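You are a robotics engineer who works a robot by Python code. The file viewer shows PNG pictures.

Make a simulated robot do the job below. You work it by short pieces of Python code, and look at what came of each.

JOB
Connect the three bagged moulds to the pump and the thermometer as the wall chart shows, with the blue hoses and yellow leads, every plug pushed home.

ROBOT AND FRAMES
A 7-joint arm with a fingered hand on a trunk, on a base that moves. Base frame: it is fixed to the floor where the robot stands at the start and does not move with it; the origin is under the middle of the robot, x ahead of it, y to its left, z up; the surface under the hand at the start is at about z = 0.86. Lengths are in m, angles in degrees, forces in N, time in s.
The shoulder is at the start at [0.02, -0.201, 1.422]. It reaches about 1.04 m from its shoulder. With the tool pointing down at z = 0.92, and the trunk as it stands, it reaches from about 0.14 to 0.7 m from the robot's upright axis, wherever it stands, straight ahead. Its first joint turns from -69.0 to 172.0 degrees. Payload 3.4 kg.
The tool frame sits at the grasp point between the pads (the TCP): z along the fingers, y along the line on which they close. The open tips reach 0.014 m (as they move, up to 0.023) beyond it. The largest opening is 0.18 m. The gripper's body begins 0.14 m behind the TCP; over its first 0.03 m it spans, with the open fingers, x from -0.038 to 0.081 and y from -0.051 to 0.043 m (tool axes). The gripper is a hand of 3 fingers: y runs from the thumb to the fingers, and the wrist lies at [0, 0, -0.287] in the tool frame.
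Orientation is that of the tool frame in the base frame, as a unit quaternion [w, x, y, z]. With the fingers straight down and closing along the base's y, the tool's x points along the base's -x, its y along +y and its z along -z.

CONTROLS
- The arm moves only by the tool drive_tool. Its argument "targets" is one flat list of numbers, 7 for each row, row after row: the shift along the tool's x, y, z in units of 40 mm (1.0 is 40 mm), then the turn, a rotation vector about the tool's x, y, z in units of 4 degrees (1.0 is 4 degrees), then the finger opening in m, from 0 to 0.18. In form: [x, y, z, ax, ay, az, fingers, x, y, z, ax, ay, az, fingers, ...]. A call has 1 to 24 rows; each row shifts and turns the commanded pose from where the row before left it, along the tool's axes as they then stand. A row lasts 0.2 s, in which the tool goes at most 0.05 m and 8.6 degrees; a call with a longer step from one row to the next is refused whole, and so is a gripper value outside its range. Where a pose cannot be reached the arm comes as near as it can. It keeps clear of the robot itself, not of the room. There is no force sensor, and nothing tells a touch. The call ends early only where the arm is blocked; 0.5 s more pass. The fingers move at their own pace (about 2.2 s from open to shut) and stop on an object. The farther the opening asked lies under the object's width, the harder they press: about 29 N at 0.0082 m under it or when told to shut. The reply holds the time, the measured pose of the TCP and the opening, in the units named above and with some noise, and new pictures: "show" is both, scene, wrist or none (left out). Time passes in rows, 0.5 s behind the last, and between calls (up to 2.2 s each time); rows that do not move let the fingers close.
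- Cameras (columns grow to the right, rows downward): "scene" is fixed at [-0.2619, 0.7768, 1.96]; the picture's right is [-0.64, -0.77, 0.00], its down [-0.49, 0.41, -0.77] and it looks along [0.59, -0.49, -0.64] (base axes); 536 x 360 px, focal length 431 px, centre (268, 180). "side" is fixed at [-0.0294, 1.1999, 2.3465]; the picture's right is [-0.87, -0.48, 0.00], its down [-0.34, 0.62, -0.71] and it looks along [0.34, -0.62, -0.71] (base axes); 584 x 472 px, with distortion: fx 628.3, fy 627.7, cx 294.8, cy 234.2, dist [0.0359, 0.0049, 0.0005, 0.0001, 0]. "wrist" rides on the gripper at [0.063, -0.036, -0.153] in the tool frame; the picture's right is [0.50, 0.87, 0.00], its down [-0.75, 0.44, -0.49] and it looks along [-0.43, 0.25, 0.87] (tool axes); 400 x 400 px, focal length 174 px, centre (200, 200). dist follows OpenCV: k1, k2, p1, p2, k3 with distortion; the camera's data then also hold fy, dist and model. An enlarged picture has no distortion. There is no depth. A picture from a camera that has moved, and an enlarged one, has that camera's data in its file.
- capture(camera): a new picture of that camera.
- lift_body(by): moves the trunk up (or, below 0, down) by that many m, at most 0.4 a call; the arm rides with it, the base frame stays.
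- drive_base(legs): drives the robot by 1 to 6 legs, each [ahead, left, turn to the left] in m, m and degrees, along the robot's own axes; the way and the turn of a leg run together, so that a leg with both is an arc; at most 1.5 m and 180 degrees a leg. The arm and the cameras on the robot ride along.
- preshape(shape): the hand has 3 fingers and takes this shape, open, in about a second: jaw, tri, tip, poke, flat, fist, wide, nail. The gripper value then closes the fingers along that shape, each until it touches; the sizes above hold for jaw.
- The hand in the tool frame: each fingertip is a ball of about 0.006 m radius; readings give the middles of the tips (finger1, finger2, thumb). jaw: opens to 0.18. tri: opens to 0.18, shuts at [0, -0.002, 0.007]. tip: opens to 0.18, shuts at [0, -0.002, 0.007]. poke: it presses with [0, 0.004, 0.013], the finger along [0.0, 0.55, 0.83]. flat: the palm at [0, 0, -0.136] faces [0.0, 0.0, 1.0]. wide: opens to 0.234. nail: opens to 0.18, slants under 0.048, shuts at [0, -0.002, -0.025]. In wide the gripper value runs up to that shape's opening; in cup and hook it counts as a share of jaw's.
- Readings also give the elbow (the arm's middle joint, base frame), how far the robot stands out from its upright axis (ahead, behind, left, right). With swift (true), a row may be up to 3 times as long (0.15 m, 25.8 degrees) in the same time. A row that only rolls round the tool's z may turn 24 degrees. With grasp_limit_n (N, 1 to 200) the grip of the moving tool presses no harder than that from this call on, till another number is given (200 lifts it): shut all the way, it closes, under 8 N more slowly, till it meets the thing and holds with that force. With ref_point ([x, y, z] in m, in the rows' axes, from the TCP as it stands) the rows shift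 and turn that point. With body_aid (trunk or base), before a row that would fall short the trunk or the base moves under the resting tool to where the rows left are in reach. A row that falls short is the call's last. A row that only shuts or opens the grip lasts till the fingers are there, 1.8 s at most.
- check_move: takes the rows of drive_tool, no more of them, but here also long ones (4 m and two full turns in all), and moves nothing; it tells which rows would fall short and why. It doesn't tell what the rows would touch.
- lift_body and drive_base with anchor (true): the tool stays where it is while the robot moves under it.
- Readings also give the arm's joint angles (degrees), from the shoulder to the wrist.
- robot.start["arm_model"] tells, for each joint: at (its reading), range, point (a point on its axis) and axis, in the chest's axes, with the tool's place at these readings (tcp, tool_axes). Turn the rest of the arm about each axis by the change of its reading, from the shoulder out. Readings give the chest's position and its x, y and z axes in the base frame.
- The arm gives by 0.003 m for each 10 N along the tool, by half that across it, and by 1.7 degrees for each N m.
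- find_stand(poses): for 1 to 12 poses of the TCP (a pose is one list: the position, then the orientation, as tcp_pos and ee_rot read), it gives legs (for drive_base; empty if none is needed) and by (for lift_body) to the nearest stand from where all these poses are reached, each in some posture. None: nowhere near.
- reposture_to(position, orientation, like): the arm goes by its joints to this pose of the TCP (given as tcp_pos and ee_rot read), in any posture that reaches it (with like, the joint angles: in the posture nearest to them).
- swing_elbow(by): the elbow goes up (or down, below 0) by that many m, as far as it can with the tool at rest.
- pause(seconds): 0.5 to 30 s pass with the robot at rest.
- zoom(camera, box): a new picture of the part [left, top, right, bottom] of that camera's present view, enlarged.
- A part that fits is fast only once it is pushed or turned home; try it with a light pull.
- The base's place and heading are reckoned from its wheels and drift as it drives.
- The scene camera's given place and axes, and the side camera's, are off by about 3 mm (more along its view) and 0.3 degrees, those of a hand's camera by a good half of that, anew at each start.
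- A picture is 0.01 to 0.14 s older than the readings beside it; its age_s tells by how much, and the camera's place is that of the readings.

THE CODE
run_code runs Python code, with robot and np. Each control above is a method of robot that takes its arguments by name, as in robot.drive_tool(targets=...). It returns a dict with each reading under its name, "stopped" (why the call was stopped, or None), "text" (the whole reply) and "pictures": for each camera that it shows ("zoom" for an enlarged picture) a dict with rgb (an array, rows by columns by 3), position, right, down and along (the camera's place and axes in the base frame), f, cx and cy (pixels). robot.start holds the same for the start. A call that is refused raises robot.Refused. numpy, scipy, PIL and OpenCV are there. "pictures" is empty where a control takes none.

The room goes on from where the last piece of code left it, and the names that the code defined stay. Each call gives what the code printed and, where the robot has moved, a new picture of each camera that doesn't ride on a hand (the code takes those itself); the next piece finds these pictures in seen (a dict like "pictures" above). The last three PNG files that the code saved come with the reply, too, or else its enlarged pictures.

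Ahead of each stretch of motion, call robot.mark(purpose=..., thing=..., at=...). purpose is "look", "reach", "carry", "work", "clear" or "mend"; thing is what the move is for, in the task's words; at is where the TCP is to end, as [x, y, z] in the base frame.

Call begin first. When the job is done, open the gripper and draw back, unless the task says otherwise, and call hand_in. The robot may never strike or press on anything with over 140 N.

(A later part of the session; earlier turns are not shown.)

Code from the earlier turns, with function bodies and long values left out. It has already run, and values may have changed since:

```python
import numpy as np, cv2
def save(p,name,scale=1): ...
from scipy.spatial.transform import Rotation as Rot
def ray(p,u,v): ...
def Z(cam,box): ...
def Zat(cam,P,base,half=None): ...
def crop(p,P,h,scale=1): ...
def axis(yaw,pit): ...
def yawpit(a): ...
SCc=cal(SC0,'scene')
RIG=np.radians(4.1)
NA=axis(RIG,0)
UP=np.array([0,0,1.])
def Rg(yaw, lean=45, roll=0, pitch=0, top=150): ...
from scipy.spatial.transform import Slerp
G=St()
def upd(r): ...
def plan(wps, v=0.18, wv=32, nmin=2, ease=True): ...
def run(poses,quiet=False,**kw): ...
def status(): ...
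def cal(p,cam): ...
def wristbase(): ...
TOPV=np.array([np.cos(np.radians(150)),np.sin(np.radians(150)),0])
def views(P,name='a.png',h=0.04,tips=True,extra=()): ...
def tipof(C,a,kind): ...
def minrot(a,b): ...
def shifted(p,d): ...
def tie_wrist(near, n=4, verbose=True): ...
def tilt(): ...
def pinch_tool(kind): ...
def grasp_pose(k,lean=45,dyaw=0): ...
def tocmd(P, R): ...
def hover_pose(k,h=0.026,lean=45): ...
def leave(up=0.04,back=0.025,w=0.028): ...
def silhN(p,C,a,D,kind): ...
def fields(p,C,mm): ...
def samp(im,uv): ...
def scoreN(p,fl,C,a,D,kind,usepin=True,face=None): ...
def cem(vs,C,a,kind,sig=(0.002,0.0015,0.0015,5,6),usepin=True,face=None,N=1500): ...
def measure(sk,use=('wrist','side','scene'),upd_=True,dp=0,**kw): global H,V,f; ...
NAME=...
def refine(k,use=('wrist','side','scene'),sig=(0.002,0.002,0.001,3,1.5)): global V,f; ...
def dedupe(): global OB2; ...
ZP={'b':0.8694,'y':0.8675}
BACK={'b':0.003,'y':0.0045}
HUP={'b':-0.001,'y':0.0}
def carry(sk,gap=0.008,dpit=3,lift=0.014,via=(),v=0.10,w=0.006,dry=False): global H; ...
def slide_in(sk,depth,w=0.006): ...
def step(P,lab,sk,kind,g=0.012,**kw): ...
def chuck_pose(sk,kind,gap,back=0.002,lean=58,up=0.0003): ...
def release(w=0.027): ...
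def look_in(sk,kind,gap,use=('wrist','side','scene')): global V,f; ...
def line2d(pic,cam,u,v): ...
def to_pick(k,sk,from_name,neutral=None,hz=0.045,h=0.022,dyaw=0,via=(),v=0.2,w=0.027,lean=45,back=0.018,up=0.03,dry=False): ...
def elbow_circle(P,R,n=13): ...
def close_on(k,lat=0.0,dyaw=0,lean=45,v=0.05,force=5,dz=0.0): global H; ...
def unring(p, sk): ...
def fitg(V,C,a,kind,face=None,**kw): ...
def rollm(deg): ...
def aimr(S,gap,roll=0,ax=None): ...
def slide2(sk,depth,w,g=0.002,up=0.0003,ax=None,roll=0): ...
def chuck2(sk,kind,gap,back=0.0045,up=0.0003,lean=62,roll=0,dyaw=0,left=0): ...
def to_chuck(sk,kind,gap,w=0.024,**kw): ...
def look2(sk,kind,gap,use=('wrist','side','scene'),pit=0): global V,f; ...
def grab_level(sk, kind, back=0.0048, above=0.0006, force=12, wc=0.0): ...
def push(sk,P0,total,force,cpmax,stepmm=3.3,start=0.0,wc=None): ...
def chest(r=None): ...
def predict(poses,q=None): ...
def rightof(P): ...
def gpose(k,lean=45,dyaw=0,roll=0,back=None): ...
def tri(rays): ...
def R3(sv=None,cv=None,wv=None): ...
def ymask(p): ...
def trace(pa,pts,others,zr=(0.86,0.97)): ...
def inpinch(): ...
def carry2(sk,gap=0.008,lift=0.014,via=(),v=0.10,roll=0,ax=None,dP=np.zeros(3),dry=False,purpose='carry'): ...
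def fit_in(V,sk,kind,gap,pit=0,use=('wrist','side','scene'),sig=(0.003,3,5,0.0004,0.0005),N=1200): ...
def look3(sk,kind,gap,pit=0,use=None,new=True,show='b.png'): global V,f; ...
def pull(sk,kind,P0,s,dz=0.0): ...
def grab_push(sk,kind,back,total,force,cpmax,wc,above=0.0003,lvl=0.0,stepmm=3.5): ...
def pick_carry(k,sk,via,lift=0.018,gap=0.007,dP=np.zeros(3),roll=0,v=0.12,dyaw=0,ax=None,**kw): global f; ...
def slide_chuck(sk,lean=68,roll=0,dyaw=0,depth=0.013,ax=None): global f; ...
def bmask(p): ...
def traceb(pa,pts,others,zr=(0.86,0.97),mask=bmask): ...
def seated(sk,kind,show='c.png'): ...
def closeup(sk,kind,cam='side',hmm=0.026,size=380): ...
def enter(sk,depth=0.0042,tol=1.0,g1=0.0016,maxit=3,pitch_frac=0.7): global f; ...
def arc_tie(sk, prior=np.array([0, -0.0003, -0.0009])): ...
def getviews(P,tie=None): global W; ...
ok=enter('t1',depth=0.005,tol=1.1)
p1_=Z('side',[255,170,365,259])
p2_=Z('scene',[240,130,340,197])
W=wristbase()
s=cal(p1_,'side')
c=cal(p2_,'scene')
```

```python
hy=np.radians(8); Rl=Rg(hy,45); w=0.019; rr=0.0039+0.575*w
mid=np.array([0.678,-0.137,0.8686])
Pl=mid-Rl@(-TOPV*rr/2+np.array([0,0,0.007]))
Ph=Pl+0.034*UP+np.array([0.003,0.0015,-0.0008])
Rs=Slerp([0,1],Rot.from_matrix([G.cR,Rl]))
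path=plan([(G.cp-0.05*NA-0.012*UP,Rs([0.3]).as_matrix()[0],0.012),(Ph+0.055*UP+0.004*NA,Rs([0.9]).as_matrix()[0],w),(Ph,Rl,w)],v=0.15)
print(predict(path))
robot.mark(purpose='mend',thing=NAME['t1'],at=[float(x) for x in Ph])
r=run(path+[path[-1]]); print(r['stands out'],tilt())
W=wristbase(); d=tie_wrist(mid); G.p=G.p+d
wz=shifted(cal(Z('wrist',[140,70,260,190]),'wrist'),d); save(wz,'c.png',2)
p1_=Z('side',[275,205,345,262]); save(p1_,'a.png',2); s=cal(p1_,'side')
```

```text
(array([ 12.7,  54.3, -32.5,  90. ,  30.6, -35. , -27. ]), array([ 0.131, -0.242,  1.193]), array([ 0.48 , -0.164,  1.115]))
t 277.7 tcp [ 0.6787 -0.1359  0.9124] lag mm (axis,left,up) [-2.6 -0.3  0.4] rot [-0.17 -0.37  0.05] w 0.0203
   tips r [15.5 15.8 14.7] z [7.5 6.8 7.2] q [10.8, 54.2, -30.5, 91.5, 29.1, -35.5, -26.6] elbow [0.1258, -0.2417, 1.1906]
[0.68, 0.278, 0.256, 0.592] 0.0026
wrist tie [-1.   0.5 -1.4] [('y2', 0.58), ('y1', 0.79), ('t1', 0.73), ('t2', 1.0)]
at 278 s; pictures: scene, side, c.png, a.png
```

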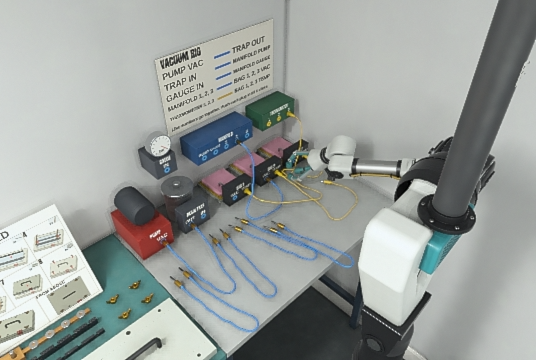

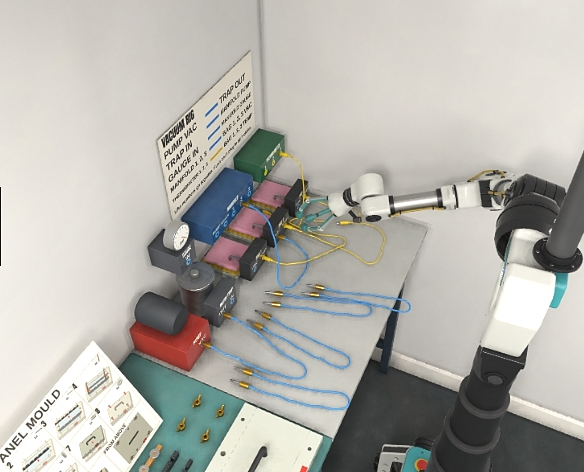

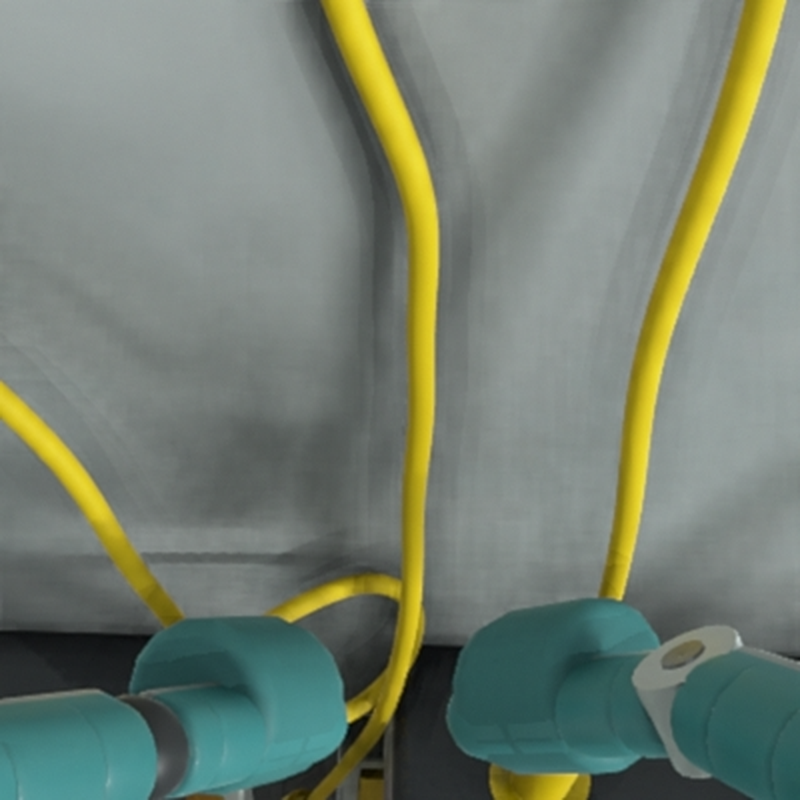

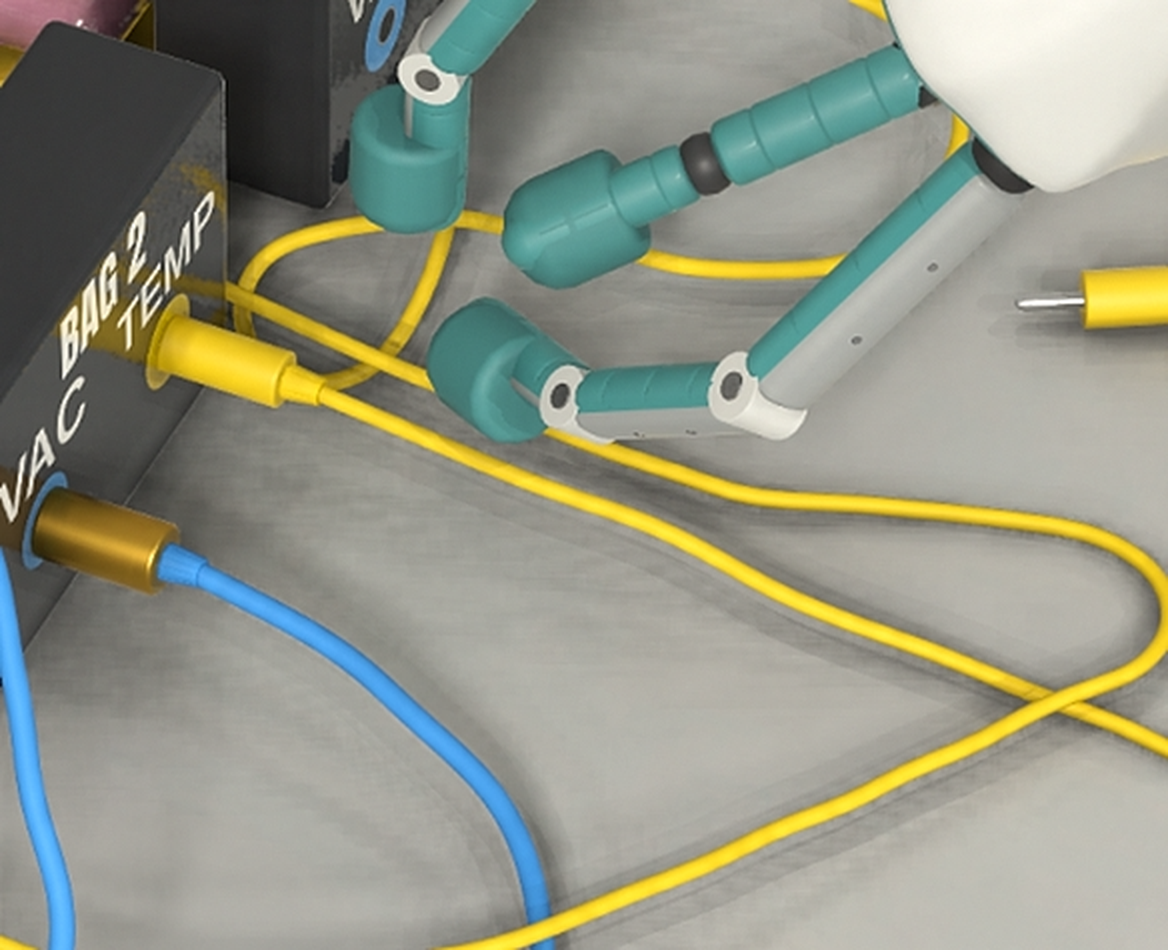

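```python
LD=traceb(s,[(250,298),(300,324),(350,347),(420,378),(570,440),(640,462),(700,482),(760,497),(850,505),(1000,520)],[wz],(0.860,0.885),mask=ymask)
print('M'); _=traceb(s,[(345,381),(375,369),(410,322),(244,320),(262,262)],[wz],(0.860,0.90),mask=ymask)
```

```text
(250, 298) [(0.734, -0.133, 0.876)]
(300, 324) [(0.722, -0.132, 0.876)]
(350, 347) [(0.716, -0.143, 0.863), (0.71, -0.131, 0.876)]
(420, 378) [(0.695, -0.133, 0.873)]
(570, 440) [(0.662, -0.136, 0.868)]
(640, 462) [(0.647, -0.138, 0.867)]
(700, 482) [(0.634, -0.14, 0.866)]
(760, 497) [(0.622, -0.143, 0.865)]
(850, 505) [(0.606, -0.152, 0.863)]
(1000, 520) []
M
(345, 381) [(0.711, -0.131, 0.866)]
(375, 369) [(0.707, -0.136, 0.866), (0.704, -0.131, 0.872)]
(410, 322) [(0.705, -0.148, 0.871), (0.698, -0.134, 0.886)]
(244, 320) [(0.734, -0.131, 0.872), (0.72, -0.106, 0.899), (0.72, -0.106, 0.9)]
(262, 262) [(0.733, -0.136, 0.885)]
at 278 s; pictures: none, as the robot has not moved
```

```python
mid=np.array([0.682,-0.1344,0.8690]); Rl=Rg(np.radians(7),45)
Pl=mid-Rl@(-TOPV*rr/2+np.array([0,0,0.007])); Pc,Rc=tocmd(Pl,Rl)
path=plan([(Pc,Rc,w)],v=0.05)+[(Pc-0.0018*UP,Rc,0.011),(Pc-0.0035*UP,Rc,0.0),(Pc-0.0035*UP,Rc,0.0)]
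robot.mark(purpose='mend',thing=NAME['t1'],at=[float(x) for x in Pc])
r=run(path,grasp_limit_n=6); print(tilt())
W=wristbase()
ps=views(np.array([0.687,-0.134,0.872]),'b.png',h=0.04,tips=False)
```

```text
t 280.1 tcp [ 0.6812 -0.1355  0.8756] lag mm (axis,left,up) [-5.  -2.7  2. ] rot [-0.24 -0.3  -0.48] w 0.0
   tips r [8.1 7.8 6.7] z [9.4 8.9 9. ] q [12.0, 49.7, -31.7, 85.6, 26.7, -33.8, -27.0] elbow [0.128, -0.217, 1.1703]
0.0019
at 281 s; pictures: scene, side, b.png
```

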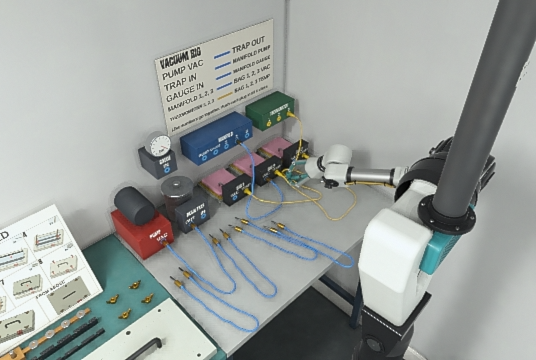

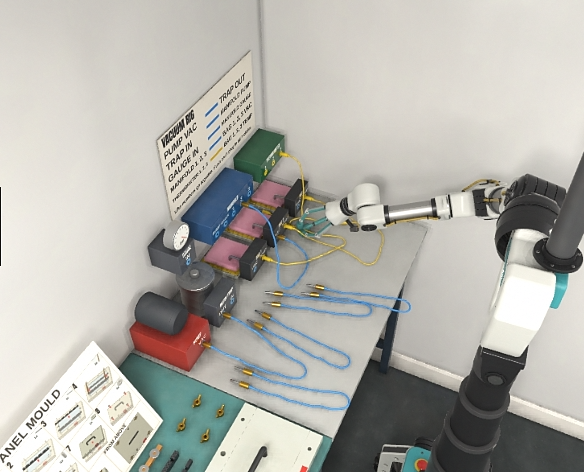

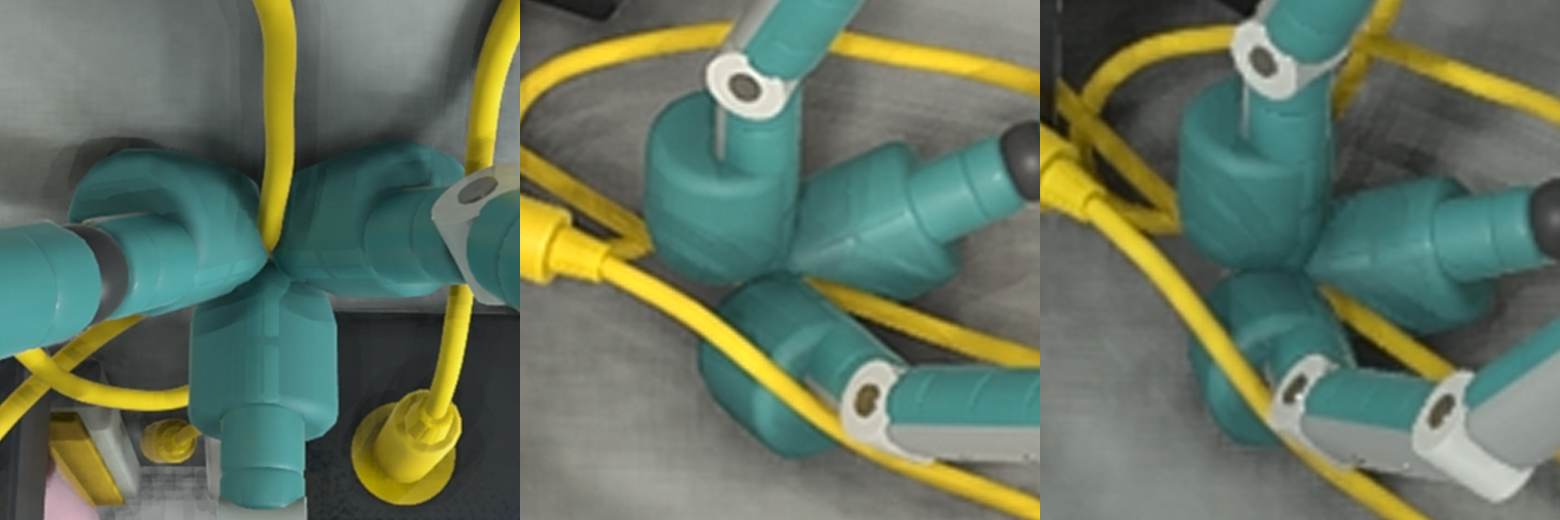

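```python
Pg0=G.cp.copy(); Rc=G.cR.copy()
wp=[Pg0+np.array([0,-0.004,0.04]),np.array([0.695,-0.148,1.01]),np.array([0.712,-0.148,1.118])]
path=plan([(p,Rc,0.0) for p in wp],v=0.11); print(predict(path))
robot.mark(purpose='mend',thing=NAME['t1'],at=[float(x) for x in wp[-1]])
r=run(path+[path[-1]]); print(tilt(),r['stands out'])
p1_=Z('side',[255,140,385,245]); save(p1_,'a.png',2)
W=wristbase(); save(W,'c.png',2)
```

```text
(array([ 28.2,  64.9, -29.6, 102. ,  48.3, -55.2, -30.4]), array([ 0.163, -0.277,  1.278]), array([ 0.512, -0.174,  1.323]))
t 283.7 tcp [ 0.7074 -0.1495  1.1184] lag mm (axis,left,up) [-4.7 -1.2  0.4] rot [-0.34 -0.13 -0.49] w 0.0
   tips r [7.3 4.8 5.2] z [7.3 8.2 7.8] q [26.0, 66.5, -28.6, 105.0, 46.9, -55.5, -27.6] elbow [0.1587, -0.2809, 1.2852]
0.0029 [0.7, 0.278, 0.256, 0.637]
at 284 s; pictures: scene, side, a.png, c.png
```

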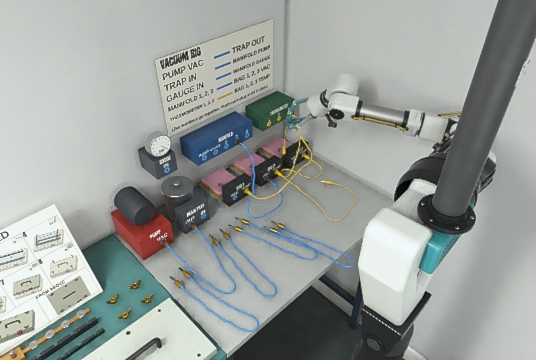

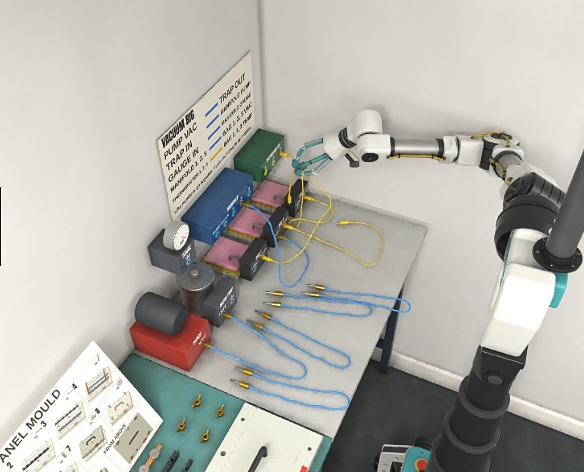

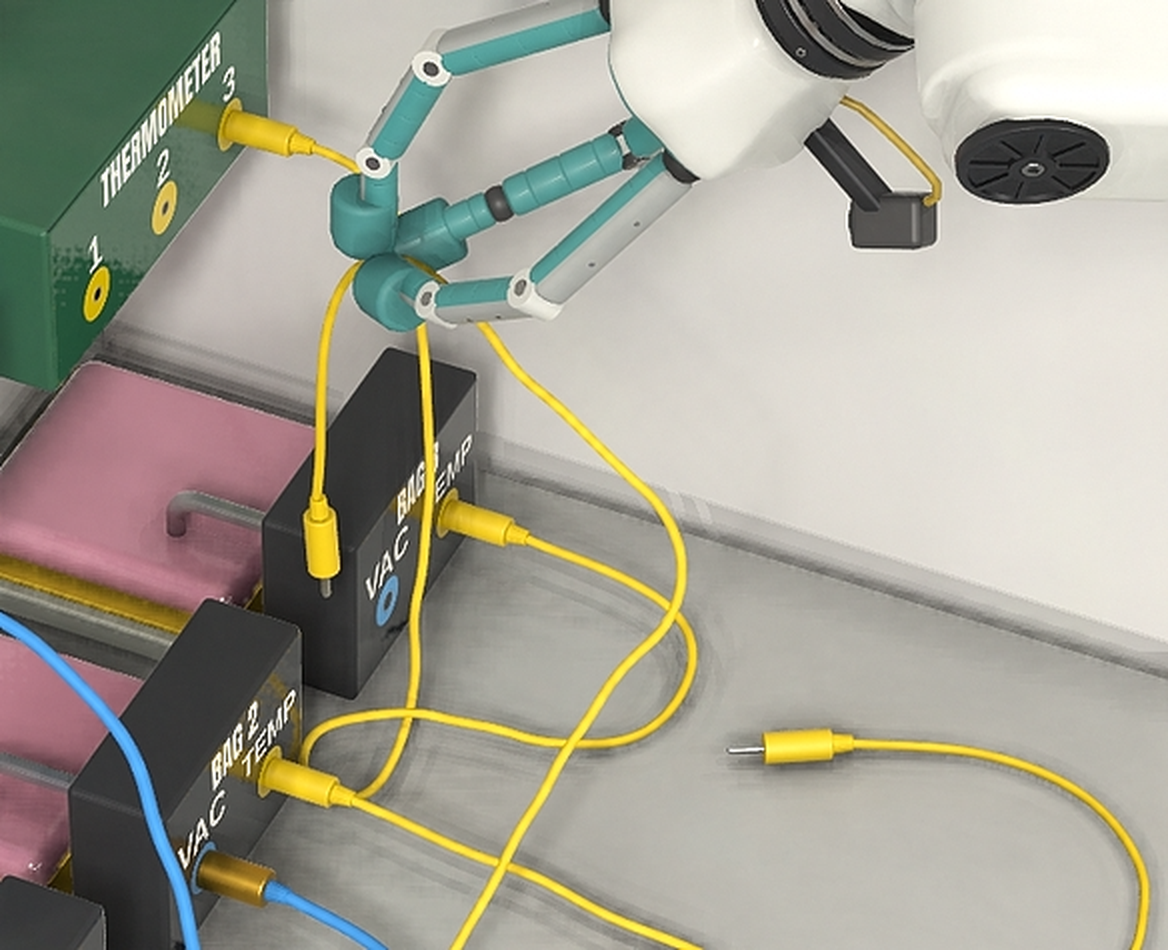

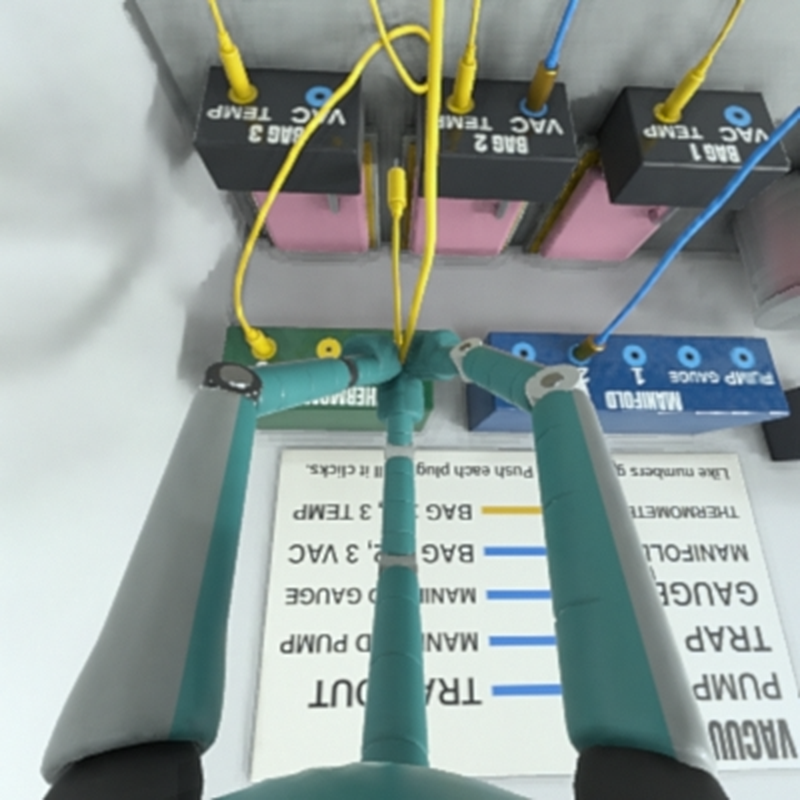

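```python
robot.mark(purpose='mend',thing=NAME['t1'],at=[float(x) for x in G.cp])
r=robot.swing_elbow(by=-0.11); upd(r); status(); print(r['stands out'],r['stopped'])
W=wristbase(); p1_=Z('side',[255,140,385,245]); save(p1_,'a.png',2); s=cal(p1_,'side')
C0=np.array([0.745,-0.147,0.98]); V=getviews(C0)
best=None
for x0 in (0.735,0.745,0.755):
  for z0 in (0.97,0.98,0.99):
    ff=cem(list(V.values()),np.array([x0,-0.147,z0]),axis(0.07,np.radians(-84)),'y',sig=(0.004,0.004,0.004,30,3),N=600)
    if best is None or ff['score']>best['score']: best=ff
f=fitg(V,best['C'],best['a'],'y',sig=(0.002,0.002,0.002,30,3)); print(tipof(f['C'],f['a'],'y'),G.p+G.R@[0,0,0.007])
```

```text
t 286.0 tcp [ 0.7078 -0.1496  1.1187] lag mm (axis,left,up) [-4.3 -1.3  0.7] rot [-0.23 -0.15 -0.45] w 0.0
   tips r [7.3 4.8 5.2] z [7.3 8.2 7.8] q [20.2, 42.9, -2.1, 103.5, 37.6, -74.6, -47.9] elbow [0.1731, -0.1908, 1.17]
[0.701, 0.278, 0.256, 0.55] None
wrist tie [-0.  -0.9 -0.2] [('y2', 0.79), ('v3', 0.75), ('t2', 0.77), ('y3', 0.79)]
C [ 0.7456 -0.1468  0.9671] yaw,pitch [ 23.7 -87.7] score 58.0 | plug - pinch [146.3 -13.2  28. ]
[ 0.74660973 -0.14634887  0.9402349 ] [ 0.71105522 -0.14907704  1.1146202 ]
at 286 s; pictures: scene, side, a.png, b.png
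```

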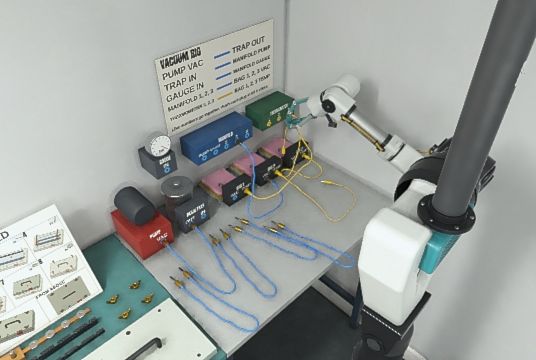

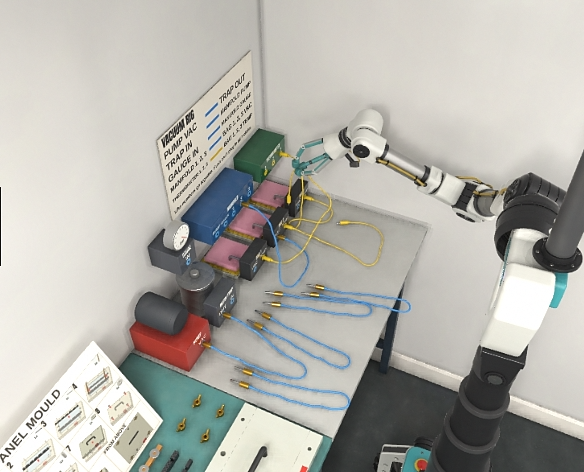

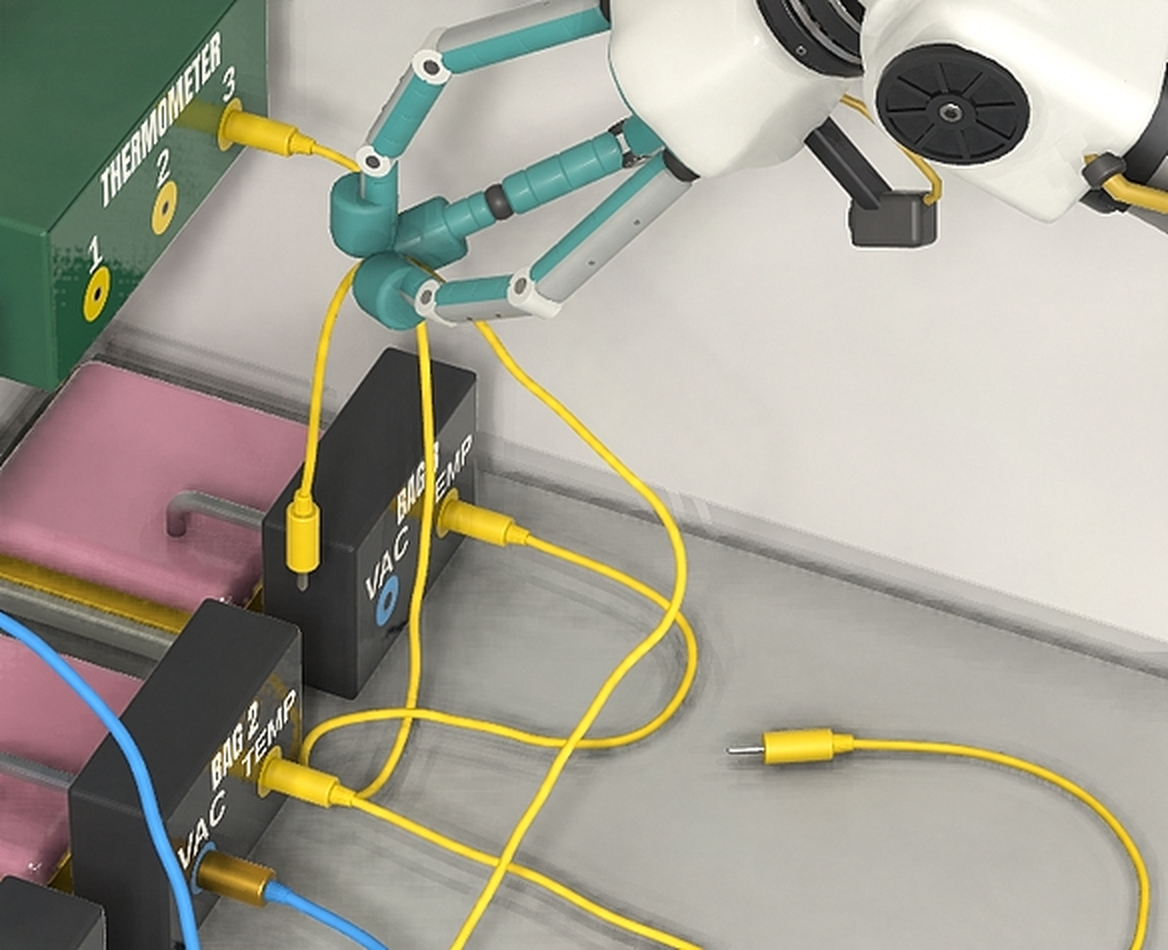

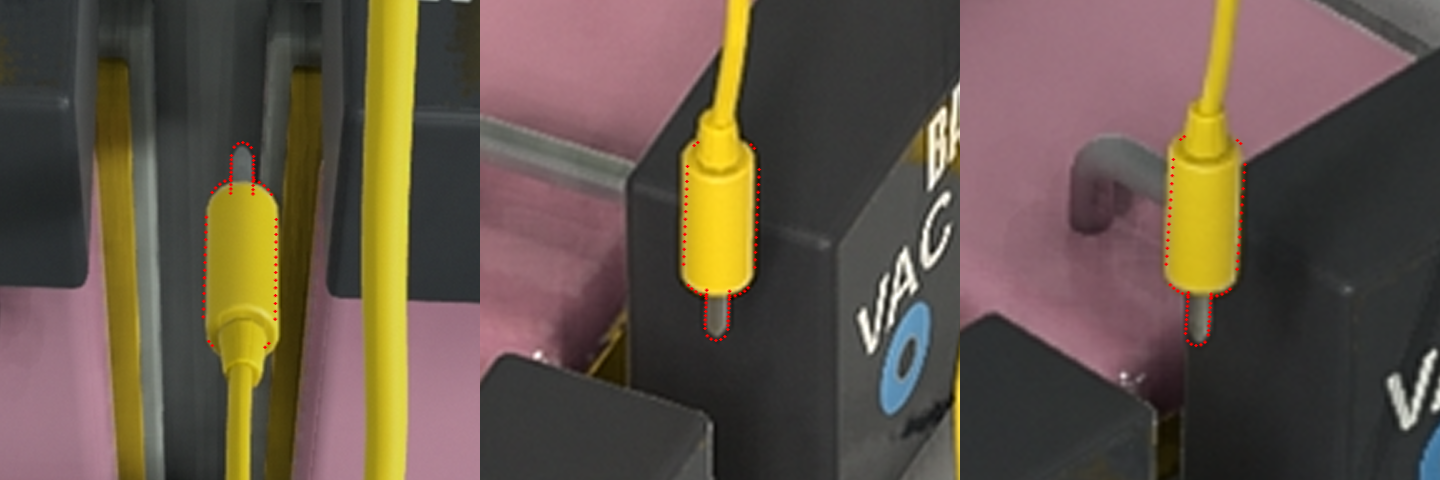

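```python
cen=G.p+G.R@[0,0,0.007]; off=G.cp-cen; Rc=G.cR.copy()
E=np.array([0.778,-0.1155,0.943])
def arc(th,R): th=np.radians(th); return E-R*np.cos(th)*NA+R*np.sin(th)*UP
wp=[np.array([0.750,-0.147,1.118]),np.array([0.757,-0.119,1.10]),arc(76,0.151),arc(55,0.155),arc(35,0.160),arc(18,0.165),arc(8,0.167)]
path=plan([(p+off,Rc,0.0) for p in wp],v=0.085); print(predict(path),len(path))
robot.mark(purpose='mend',thing=NAME['t1'],at=[float(x) for x in path[-1][0]])
r=run(path); print(tilt(),r['stands out'])
p1_=Z('side',[255,170,365,259]); save(p1_,'a.png',2)
C0=np.array([0.763,-0.117,0.947]); V=getviews(C0)
f=fitg(V,C0,axis(RIG,0),'y',sig=(0.006,0.004,0.002,8,8))
save(W,'c.png',2)
```

```text
(array([ -3.4,  36.2,   1.9, 108.9,  28.8, -59.2, -47.9]), array([ 0.055, -0.177,  1.109]), array([ 0.414, -0.152,  1.174])) 18
t 290.2 tcp [ 0.6096 -0.1282  0.9699] lag mm (axis,left,up) [-4.5 -1.6  0.3] rot [-0.23 -0.15 -0.45] w 0.0
   tips r [7.3 4.8 5.2] z [7.3 8.2 7.8] q [-4.6, 35.9, 2.4, 110.6, 27.4, -59.7, -47.0] elbow [0.0481, -0.1731, 1.1072]
0.0021 [0.608, 0.278, 0.256, 0.516]
wrist tie [-0.   0.   0.1] [('v3', 0.75), ('t1', 1.0), ('t2', 1.0), ('m3', 1.0)]
C [ 0.7868 -0.1052  0.9451] yaw,pitch [-0.4 -6.1] score 20.2 | plug - pinch [174.5  22.9  -0.3]
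at 290 s; pictures: scene, side, a.png, b.png, c.png
```

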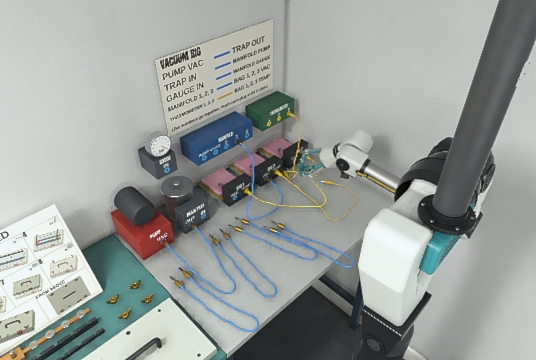

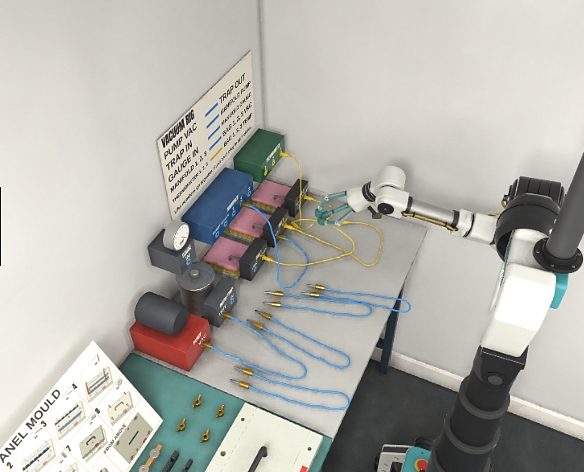

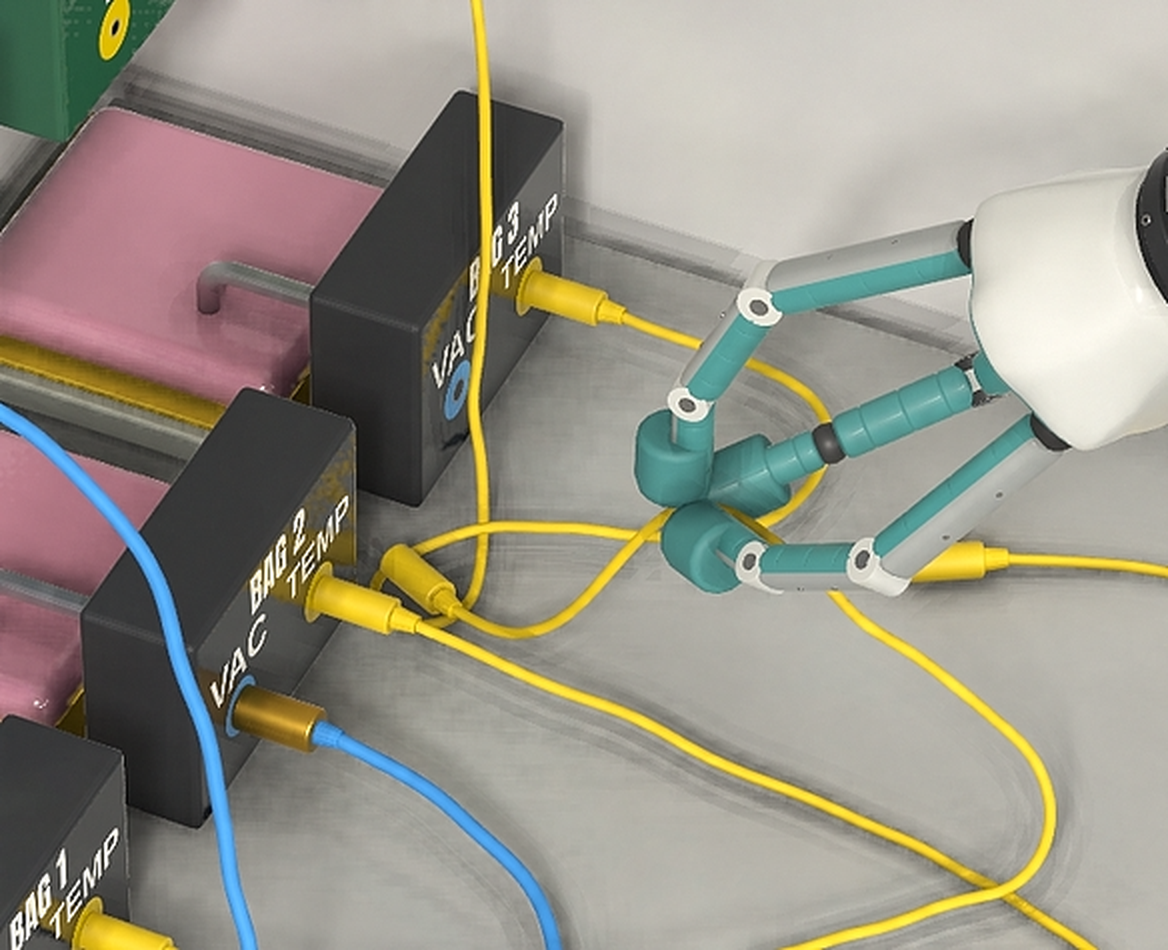

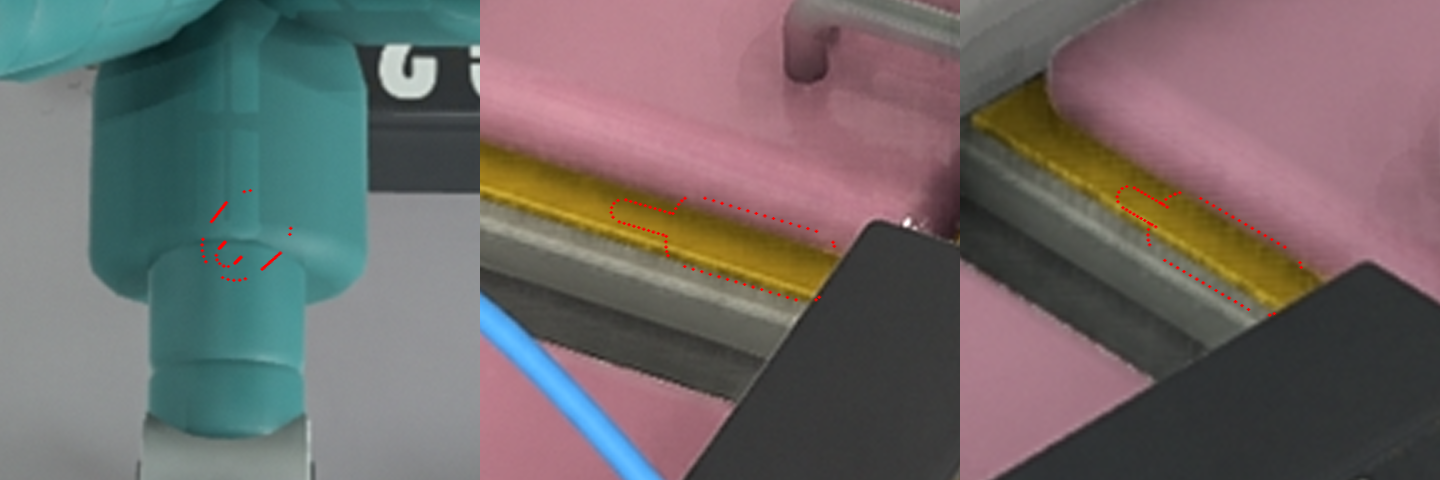

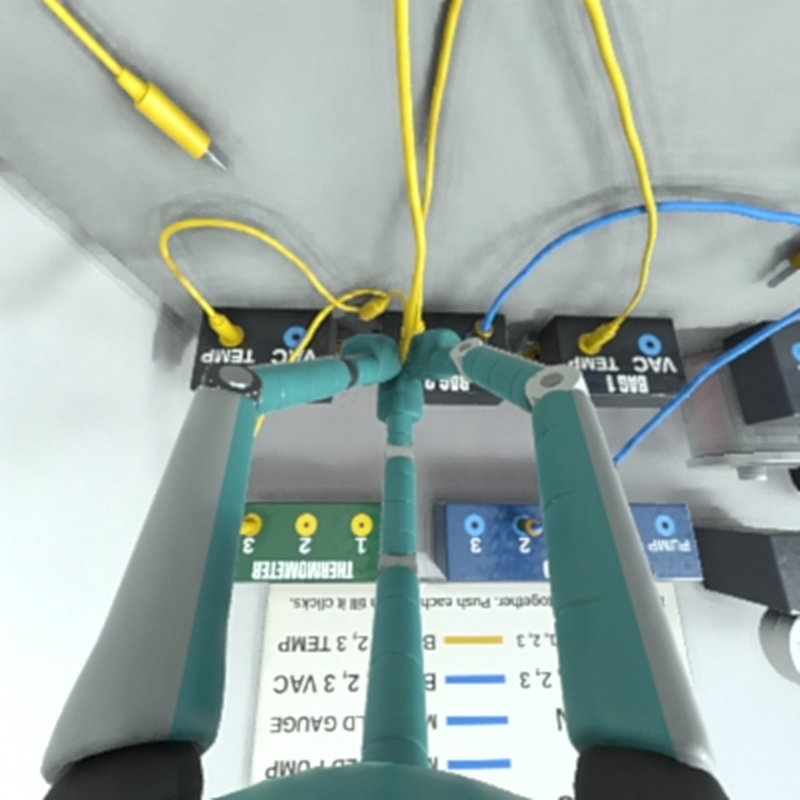

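```python
names=['getviews','fitg','locate','to_pick','refine','close_on','gpose','inpinch','carry2','enter','plan','run','Zat','Z','save','measure','held','aimr','to_chuck','chuck2','grab_level','push','pull','look3','pick_carry','slide_chuck','slide2','grab_push','closeup','seated','status','check','about','tocmd','Rg','grasp_pose']
status()
```

```text
getviews (P, tie=None)
fitg (V, C, a, kind, face=None, **kw)
locate (k, kind, guess, yaw=None, cams=('side', 'scene'), show='a.png', R=0.012)
to_pick (k, sk, from_name, neutral=None, hz=0.045, h=0.022, dyaw=0, via=(), v=0.2, w=0.027, lean=45, back=0.018, up=0.03, dry=False)
refine (k, use=('wrist', 'side', 'scene'), sig=(0.002, 0.002, 0.001, 3, 1.5))
gpose (k, lean=45, dyaw=0, roll=0, back=None)
inpinch ()
carry2 (sk, gap=0.008, lift=0.014, via=(), v=0.1, roll=0, ax=None, dP=array([0., 0., 0.]), dry=False, purpose='carry')
enter (sk, depth=0.0042, tol=1.0, g1=0.0016, maxit=3, pitch_frac=0.7)
plan (wps, v=0.18, wv=32, nmin=2, ease=True)
run (poses, quiet=False, **kw)
Zat (cam, P, base, half=None)
Z (cam, box)
save (p, name, scale=1)
measure (sk, use=('wrist', 'side', 'scene'), upd_=True, dp=0, **kw)
held ()
aimr (S, gap, roll=0, ax=None)
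to_chuck (sk, kind, gap, w=0.024, **kw)
chuck2 (sk, kind, gap, back=0.0045, up=0.0003, lean=62, roll=0, dyaw=0, left=0)
grab_level (sk, kind, back=0.0048, above=0.0006, force=12, wc=0.0)
push (sk, P0, total, force, cpmax, stepmm=3.3, start=0.0, wc=None)
pull (sk, kind, P0, s, dz=0.0)
look3 (sk, kind, gap, pit=0, use=None, new=True, show='b.png')
pick_carry (k, sk, via, lift=0.018, gap=0.007, dP=array([0., 0., 0.]), roll=0, v=0.12, dyaw=0, ax=None, **kw)
slide_chuck (sk, lean=68, roll=0, dyaw=0, depth=0.013, ax=None)
slide2 (sk, depth, w, g=0.002, up=0.0003, ax=None, roll=0)
grab_push (sk, kind, back, total, force, cpmax, wc, above=0.0003, lvl=0.0, stepmm=3.5)
closeup (sk, kind, cam='side', hmm=0.026, size=380)
seated (sk, kind, show='c.png')
status ()
check (poses)
about (pivot, dR, dP)
tocmd (P, R)
Rg (yaw, lean=45, roll=0, pitch=0, top=150)
grasp_pose (k, lean=45, dyaw=0)
t 290.2 tcp [ 0.61010132 -0.1281586   0.97118958] lag mm (axis,left,up) [-4.  -1.6  1.6] rot [-0.18 -0.1  -0.45] w 0.0
   tips r [7.3 4.8 5.2] z [7.3 8.2 7.8] q [-4.6, 35.9, 2.4, 110.6, 27.4, -59.7, -47.0] elbow [0.0481, -0.1731, 1.1072]
at 290 s; pictures: none, as the robot has not moved
```

```python
p=robot.capture(camera='side')['pictures']['side']; save(p,'a.png',2)
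p=robot.capture(camera='wrist')['pictures']['wrist']; save(p,'b.png',2)
```

```text
at 290 s; pictures: a.png, b.png
```

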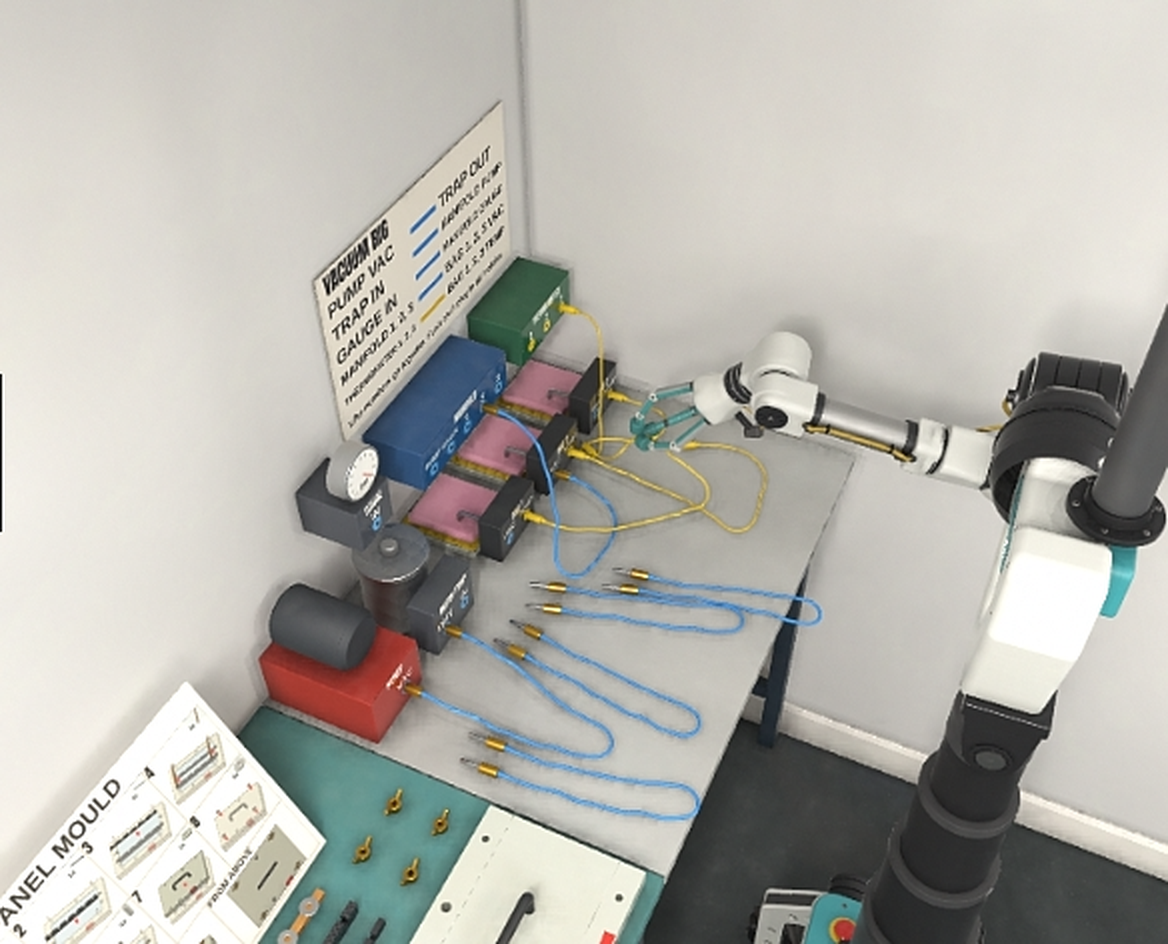

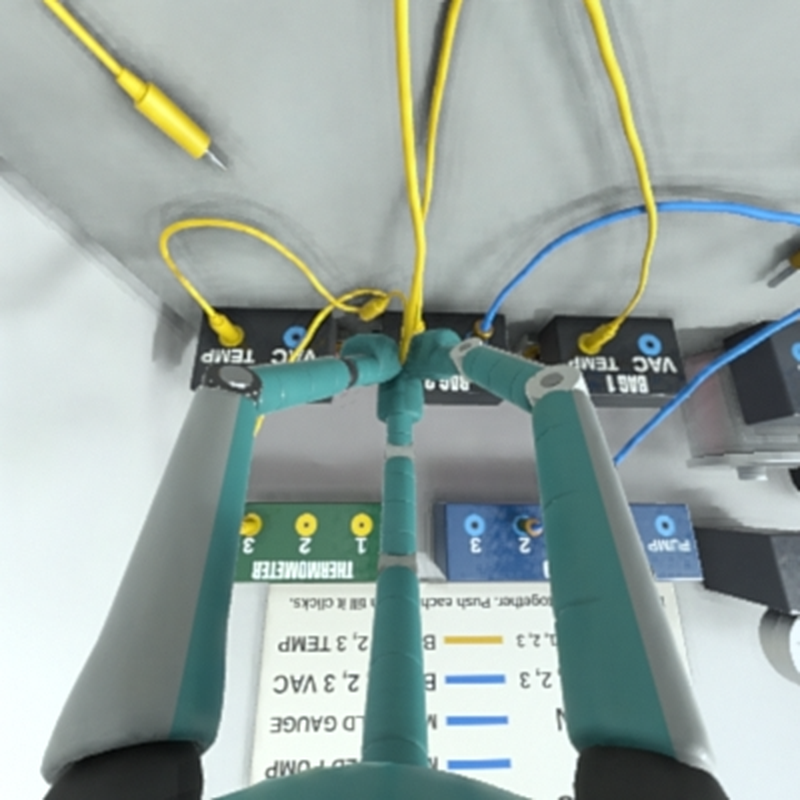

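```python
wristbase()
ps=views(np.array([0.695,-0.135,0.878]),'a.png',h=0.05)
```

```text
at 290 s; pictures: a.png
```

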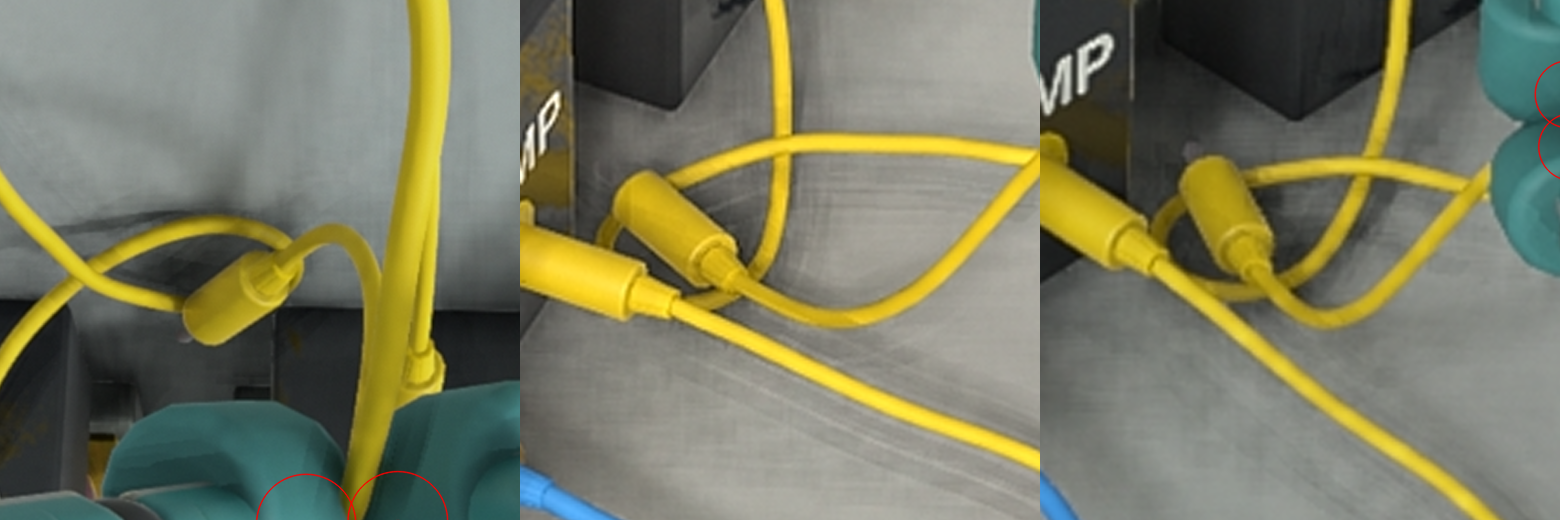

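```python
P=np.array([0.695,-0.135,0.878]); h=0.05
qs={}
for cam,p in ps.items():
    hh=int(h*p['f']/((P-p['position'])@p['along'])); qs[cam]=crop(p,P,hh,260/hh)
rear={'wrist':(268,280),'side':(715-520,255),'scene':(1243-1040,245)}
front={'wrist':(208,318),'side':(640-520,198),'scene':(1208-1040,180)}
def tri3(d):
    A=np.zeros((3,3));b=np.zeros(3);rs=[]
    for c,(u,v) in d.items():
        o,dd=ray(qs[c],u,v); dd=dd/np.linalg.norm(dd); M=np.eye(3)-np.outer(dd,dd); A+=M;b+=M@o; rs.append((o,M))
    X=np.linalg.solve(A,b); return X,[round(1000*np.linalg.norm(M@(X-o)),1) for o,M in rs]
Xr,e1=tri3(rear); Xf,e2=tri3(front); print(Xr,e1,Xf,e2,np.linalg.norm(Xf-Xr))
a=(Xf-Xr)/np.linalg.norm(Xf-Xr); C=(Xf+Xr)/2
V=getviews(C); f=fitg(V,C,a,'y',sig=(0.003,0.003,0.003,8,8))
print(f['C'],np.degrees(yawpit(f['a'])))
```

```text
(rays)
[ 0.70868715 -0.13305249  0.87437849] [0.6, 0.5, 0.4] [ 0.73163499 -0.14454441  0.87012611] [0.1, 0.3, 0.4] 0.026014424985465013
wrist tie [-0.1  0.   0.1] [('v3', 0.75), ('y3', 0.79), ('y1', 0.79), ('t1', 1.0)]
C [ 0.7211 -0.1398  0.8716] yaw,pitch [-23.7  -6.3] score 41.6 | plug - pinch [113.6  31.5 -80.2]
[ 0.72113589 -0.13982355  0.87162904] [-23.72742178  -6.34347314]
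at 290 s; pictures: b.png
```

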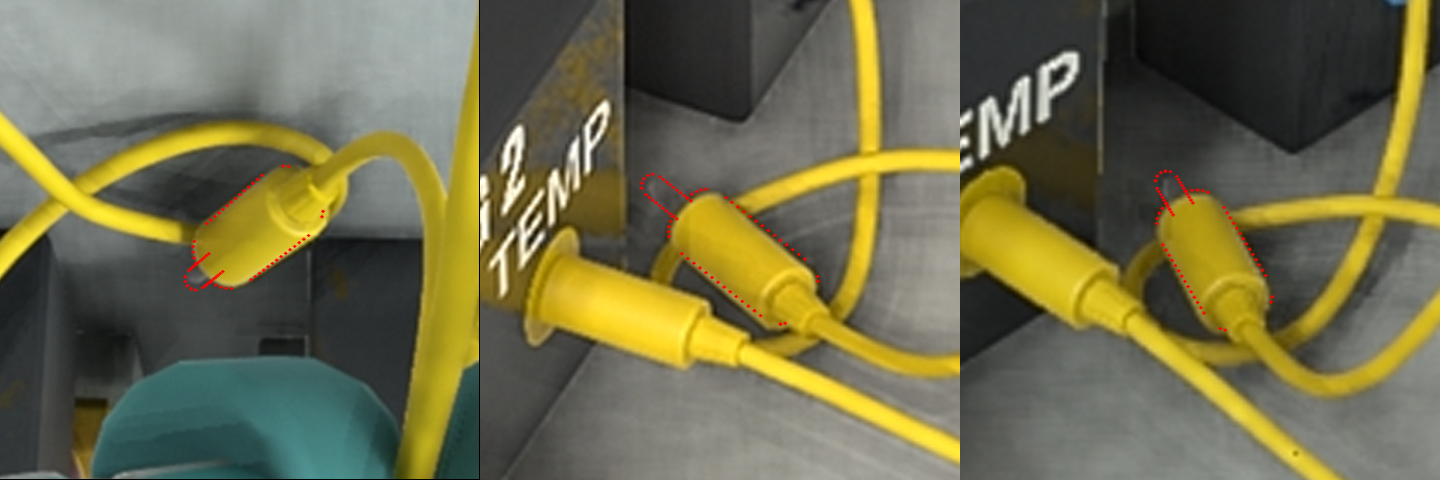

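```python
pa=cal(Z('side',[270,180,400,285]),'side'); save(pa,'a.png',2)
pb=cal(Zat('scene',np.array([0.6,-0.13,0.88]),SCc,half=70),'scene'); save(pb,'b.png',2)
pw=cal(robot.capture(camera='wrist')['pictures']['wrist'],'wrist')
print(pa['rgb'].shape,pb['rgb'].shape,BACK,HUP,ZP)
```

```text
(475, 584, 3) (360, 536, 3) {'b': 0.003, 'y': 0.004} {'b': -0.001, 'y': 0.0} {'b': 0.8694, 'y': 0.8675}
at 290 s; pictures: a.png, b.png
```

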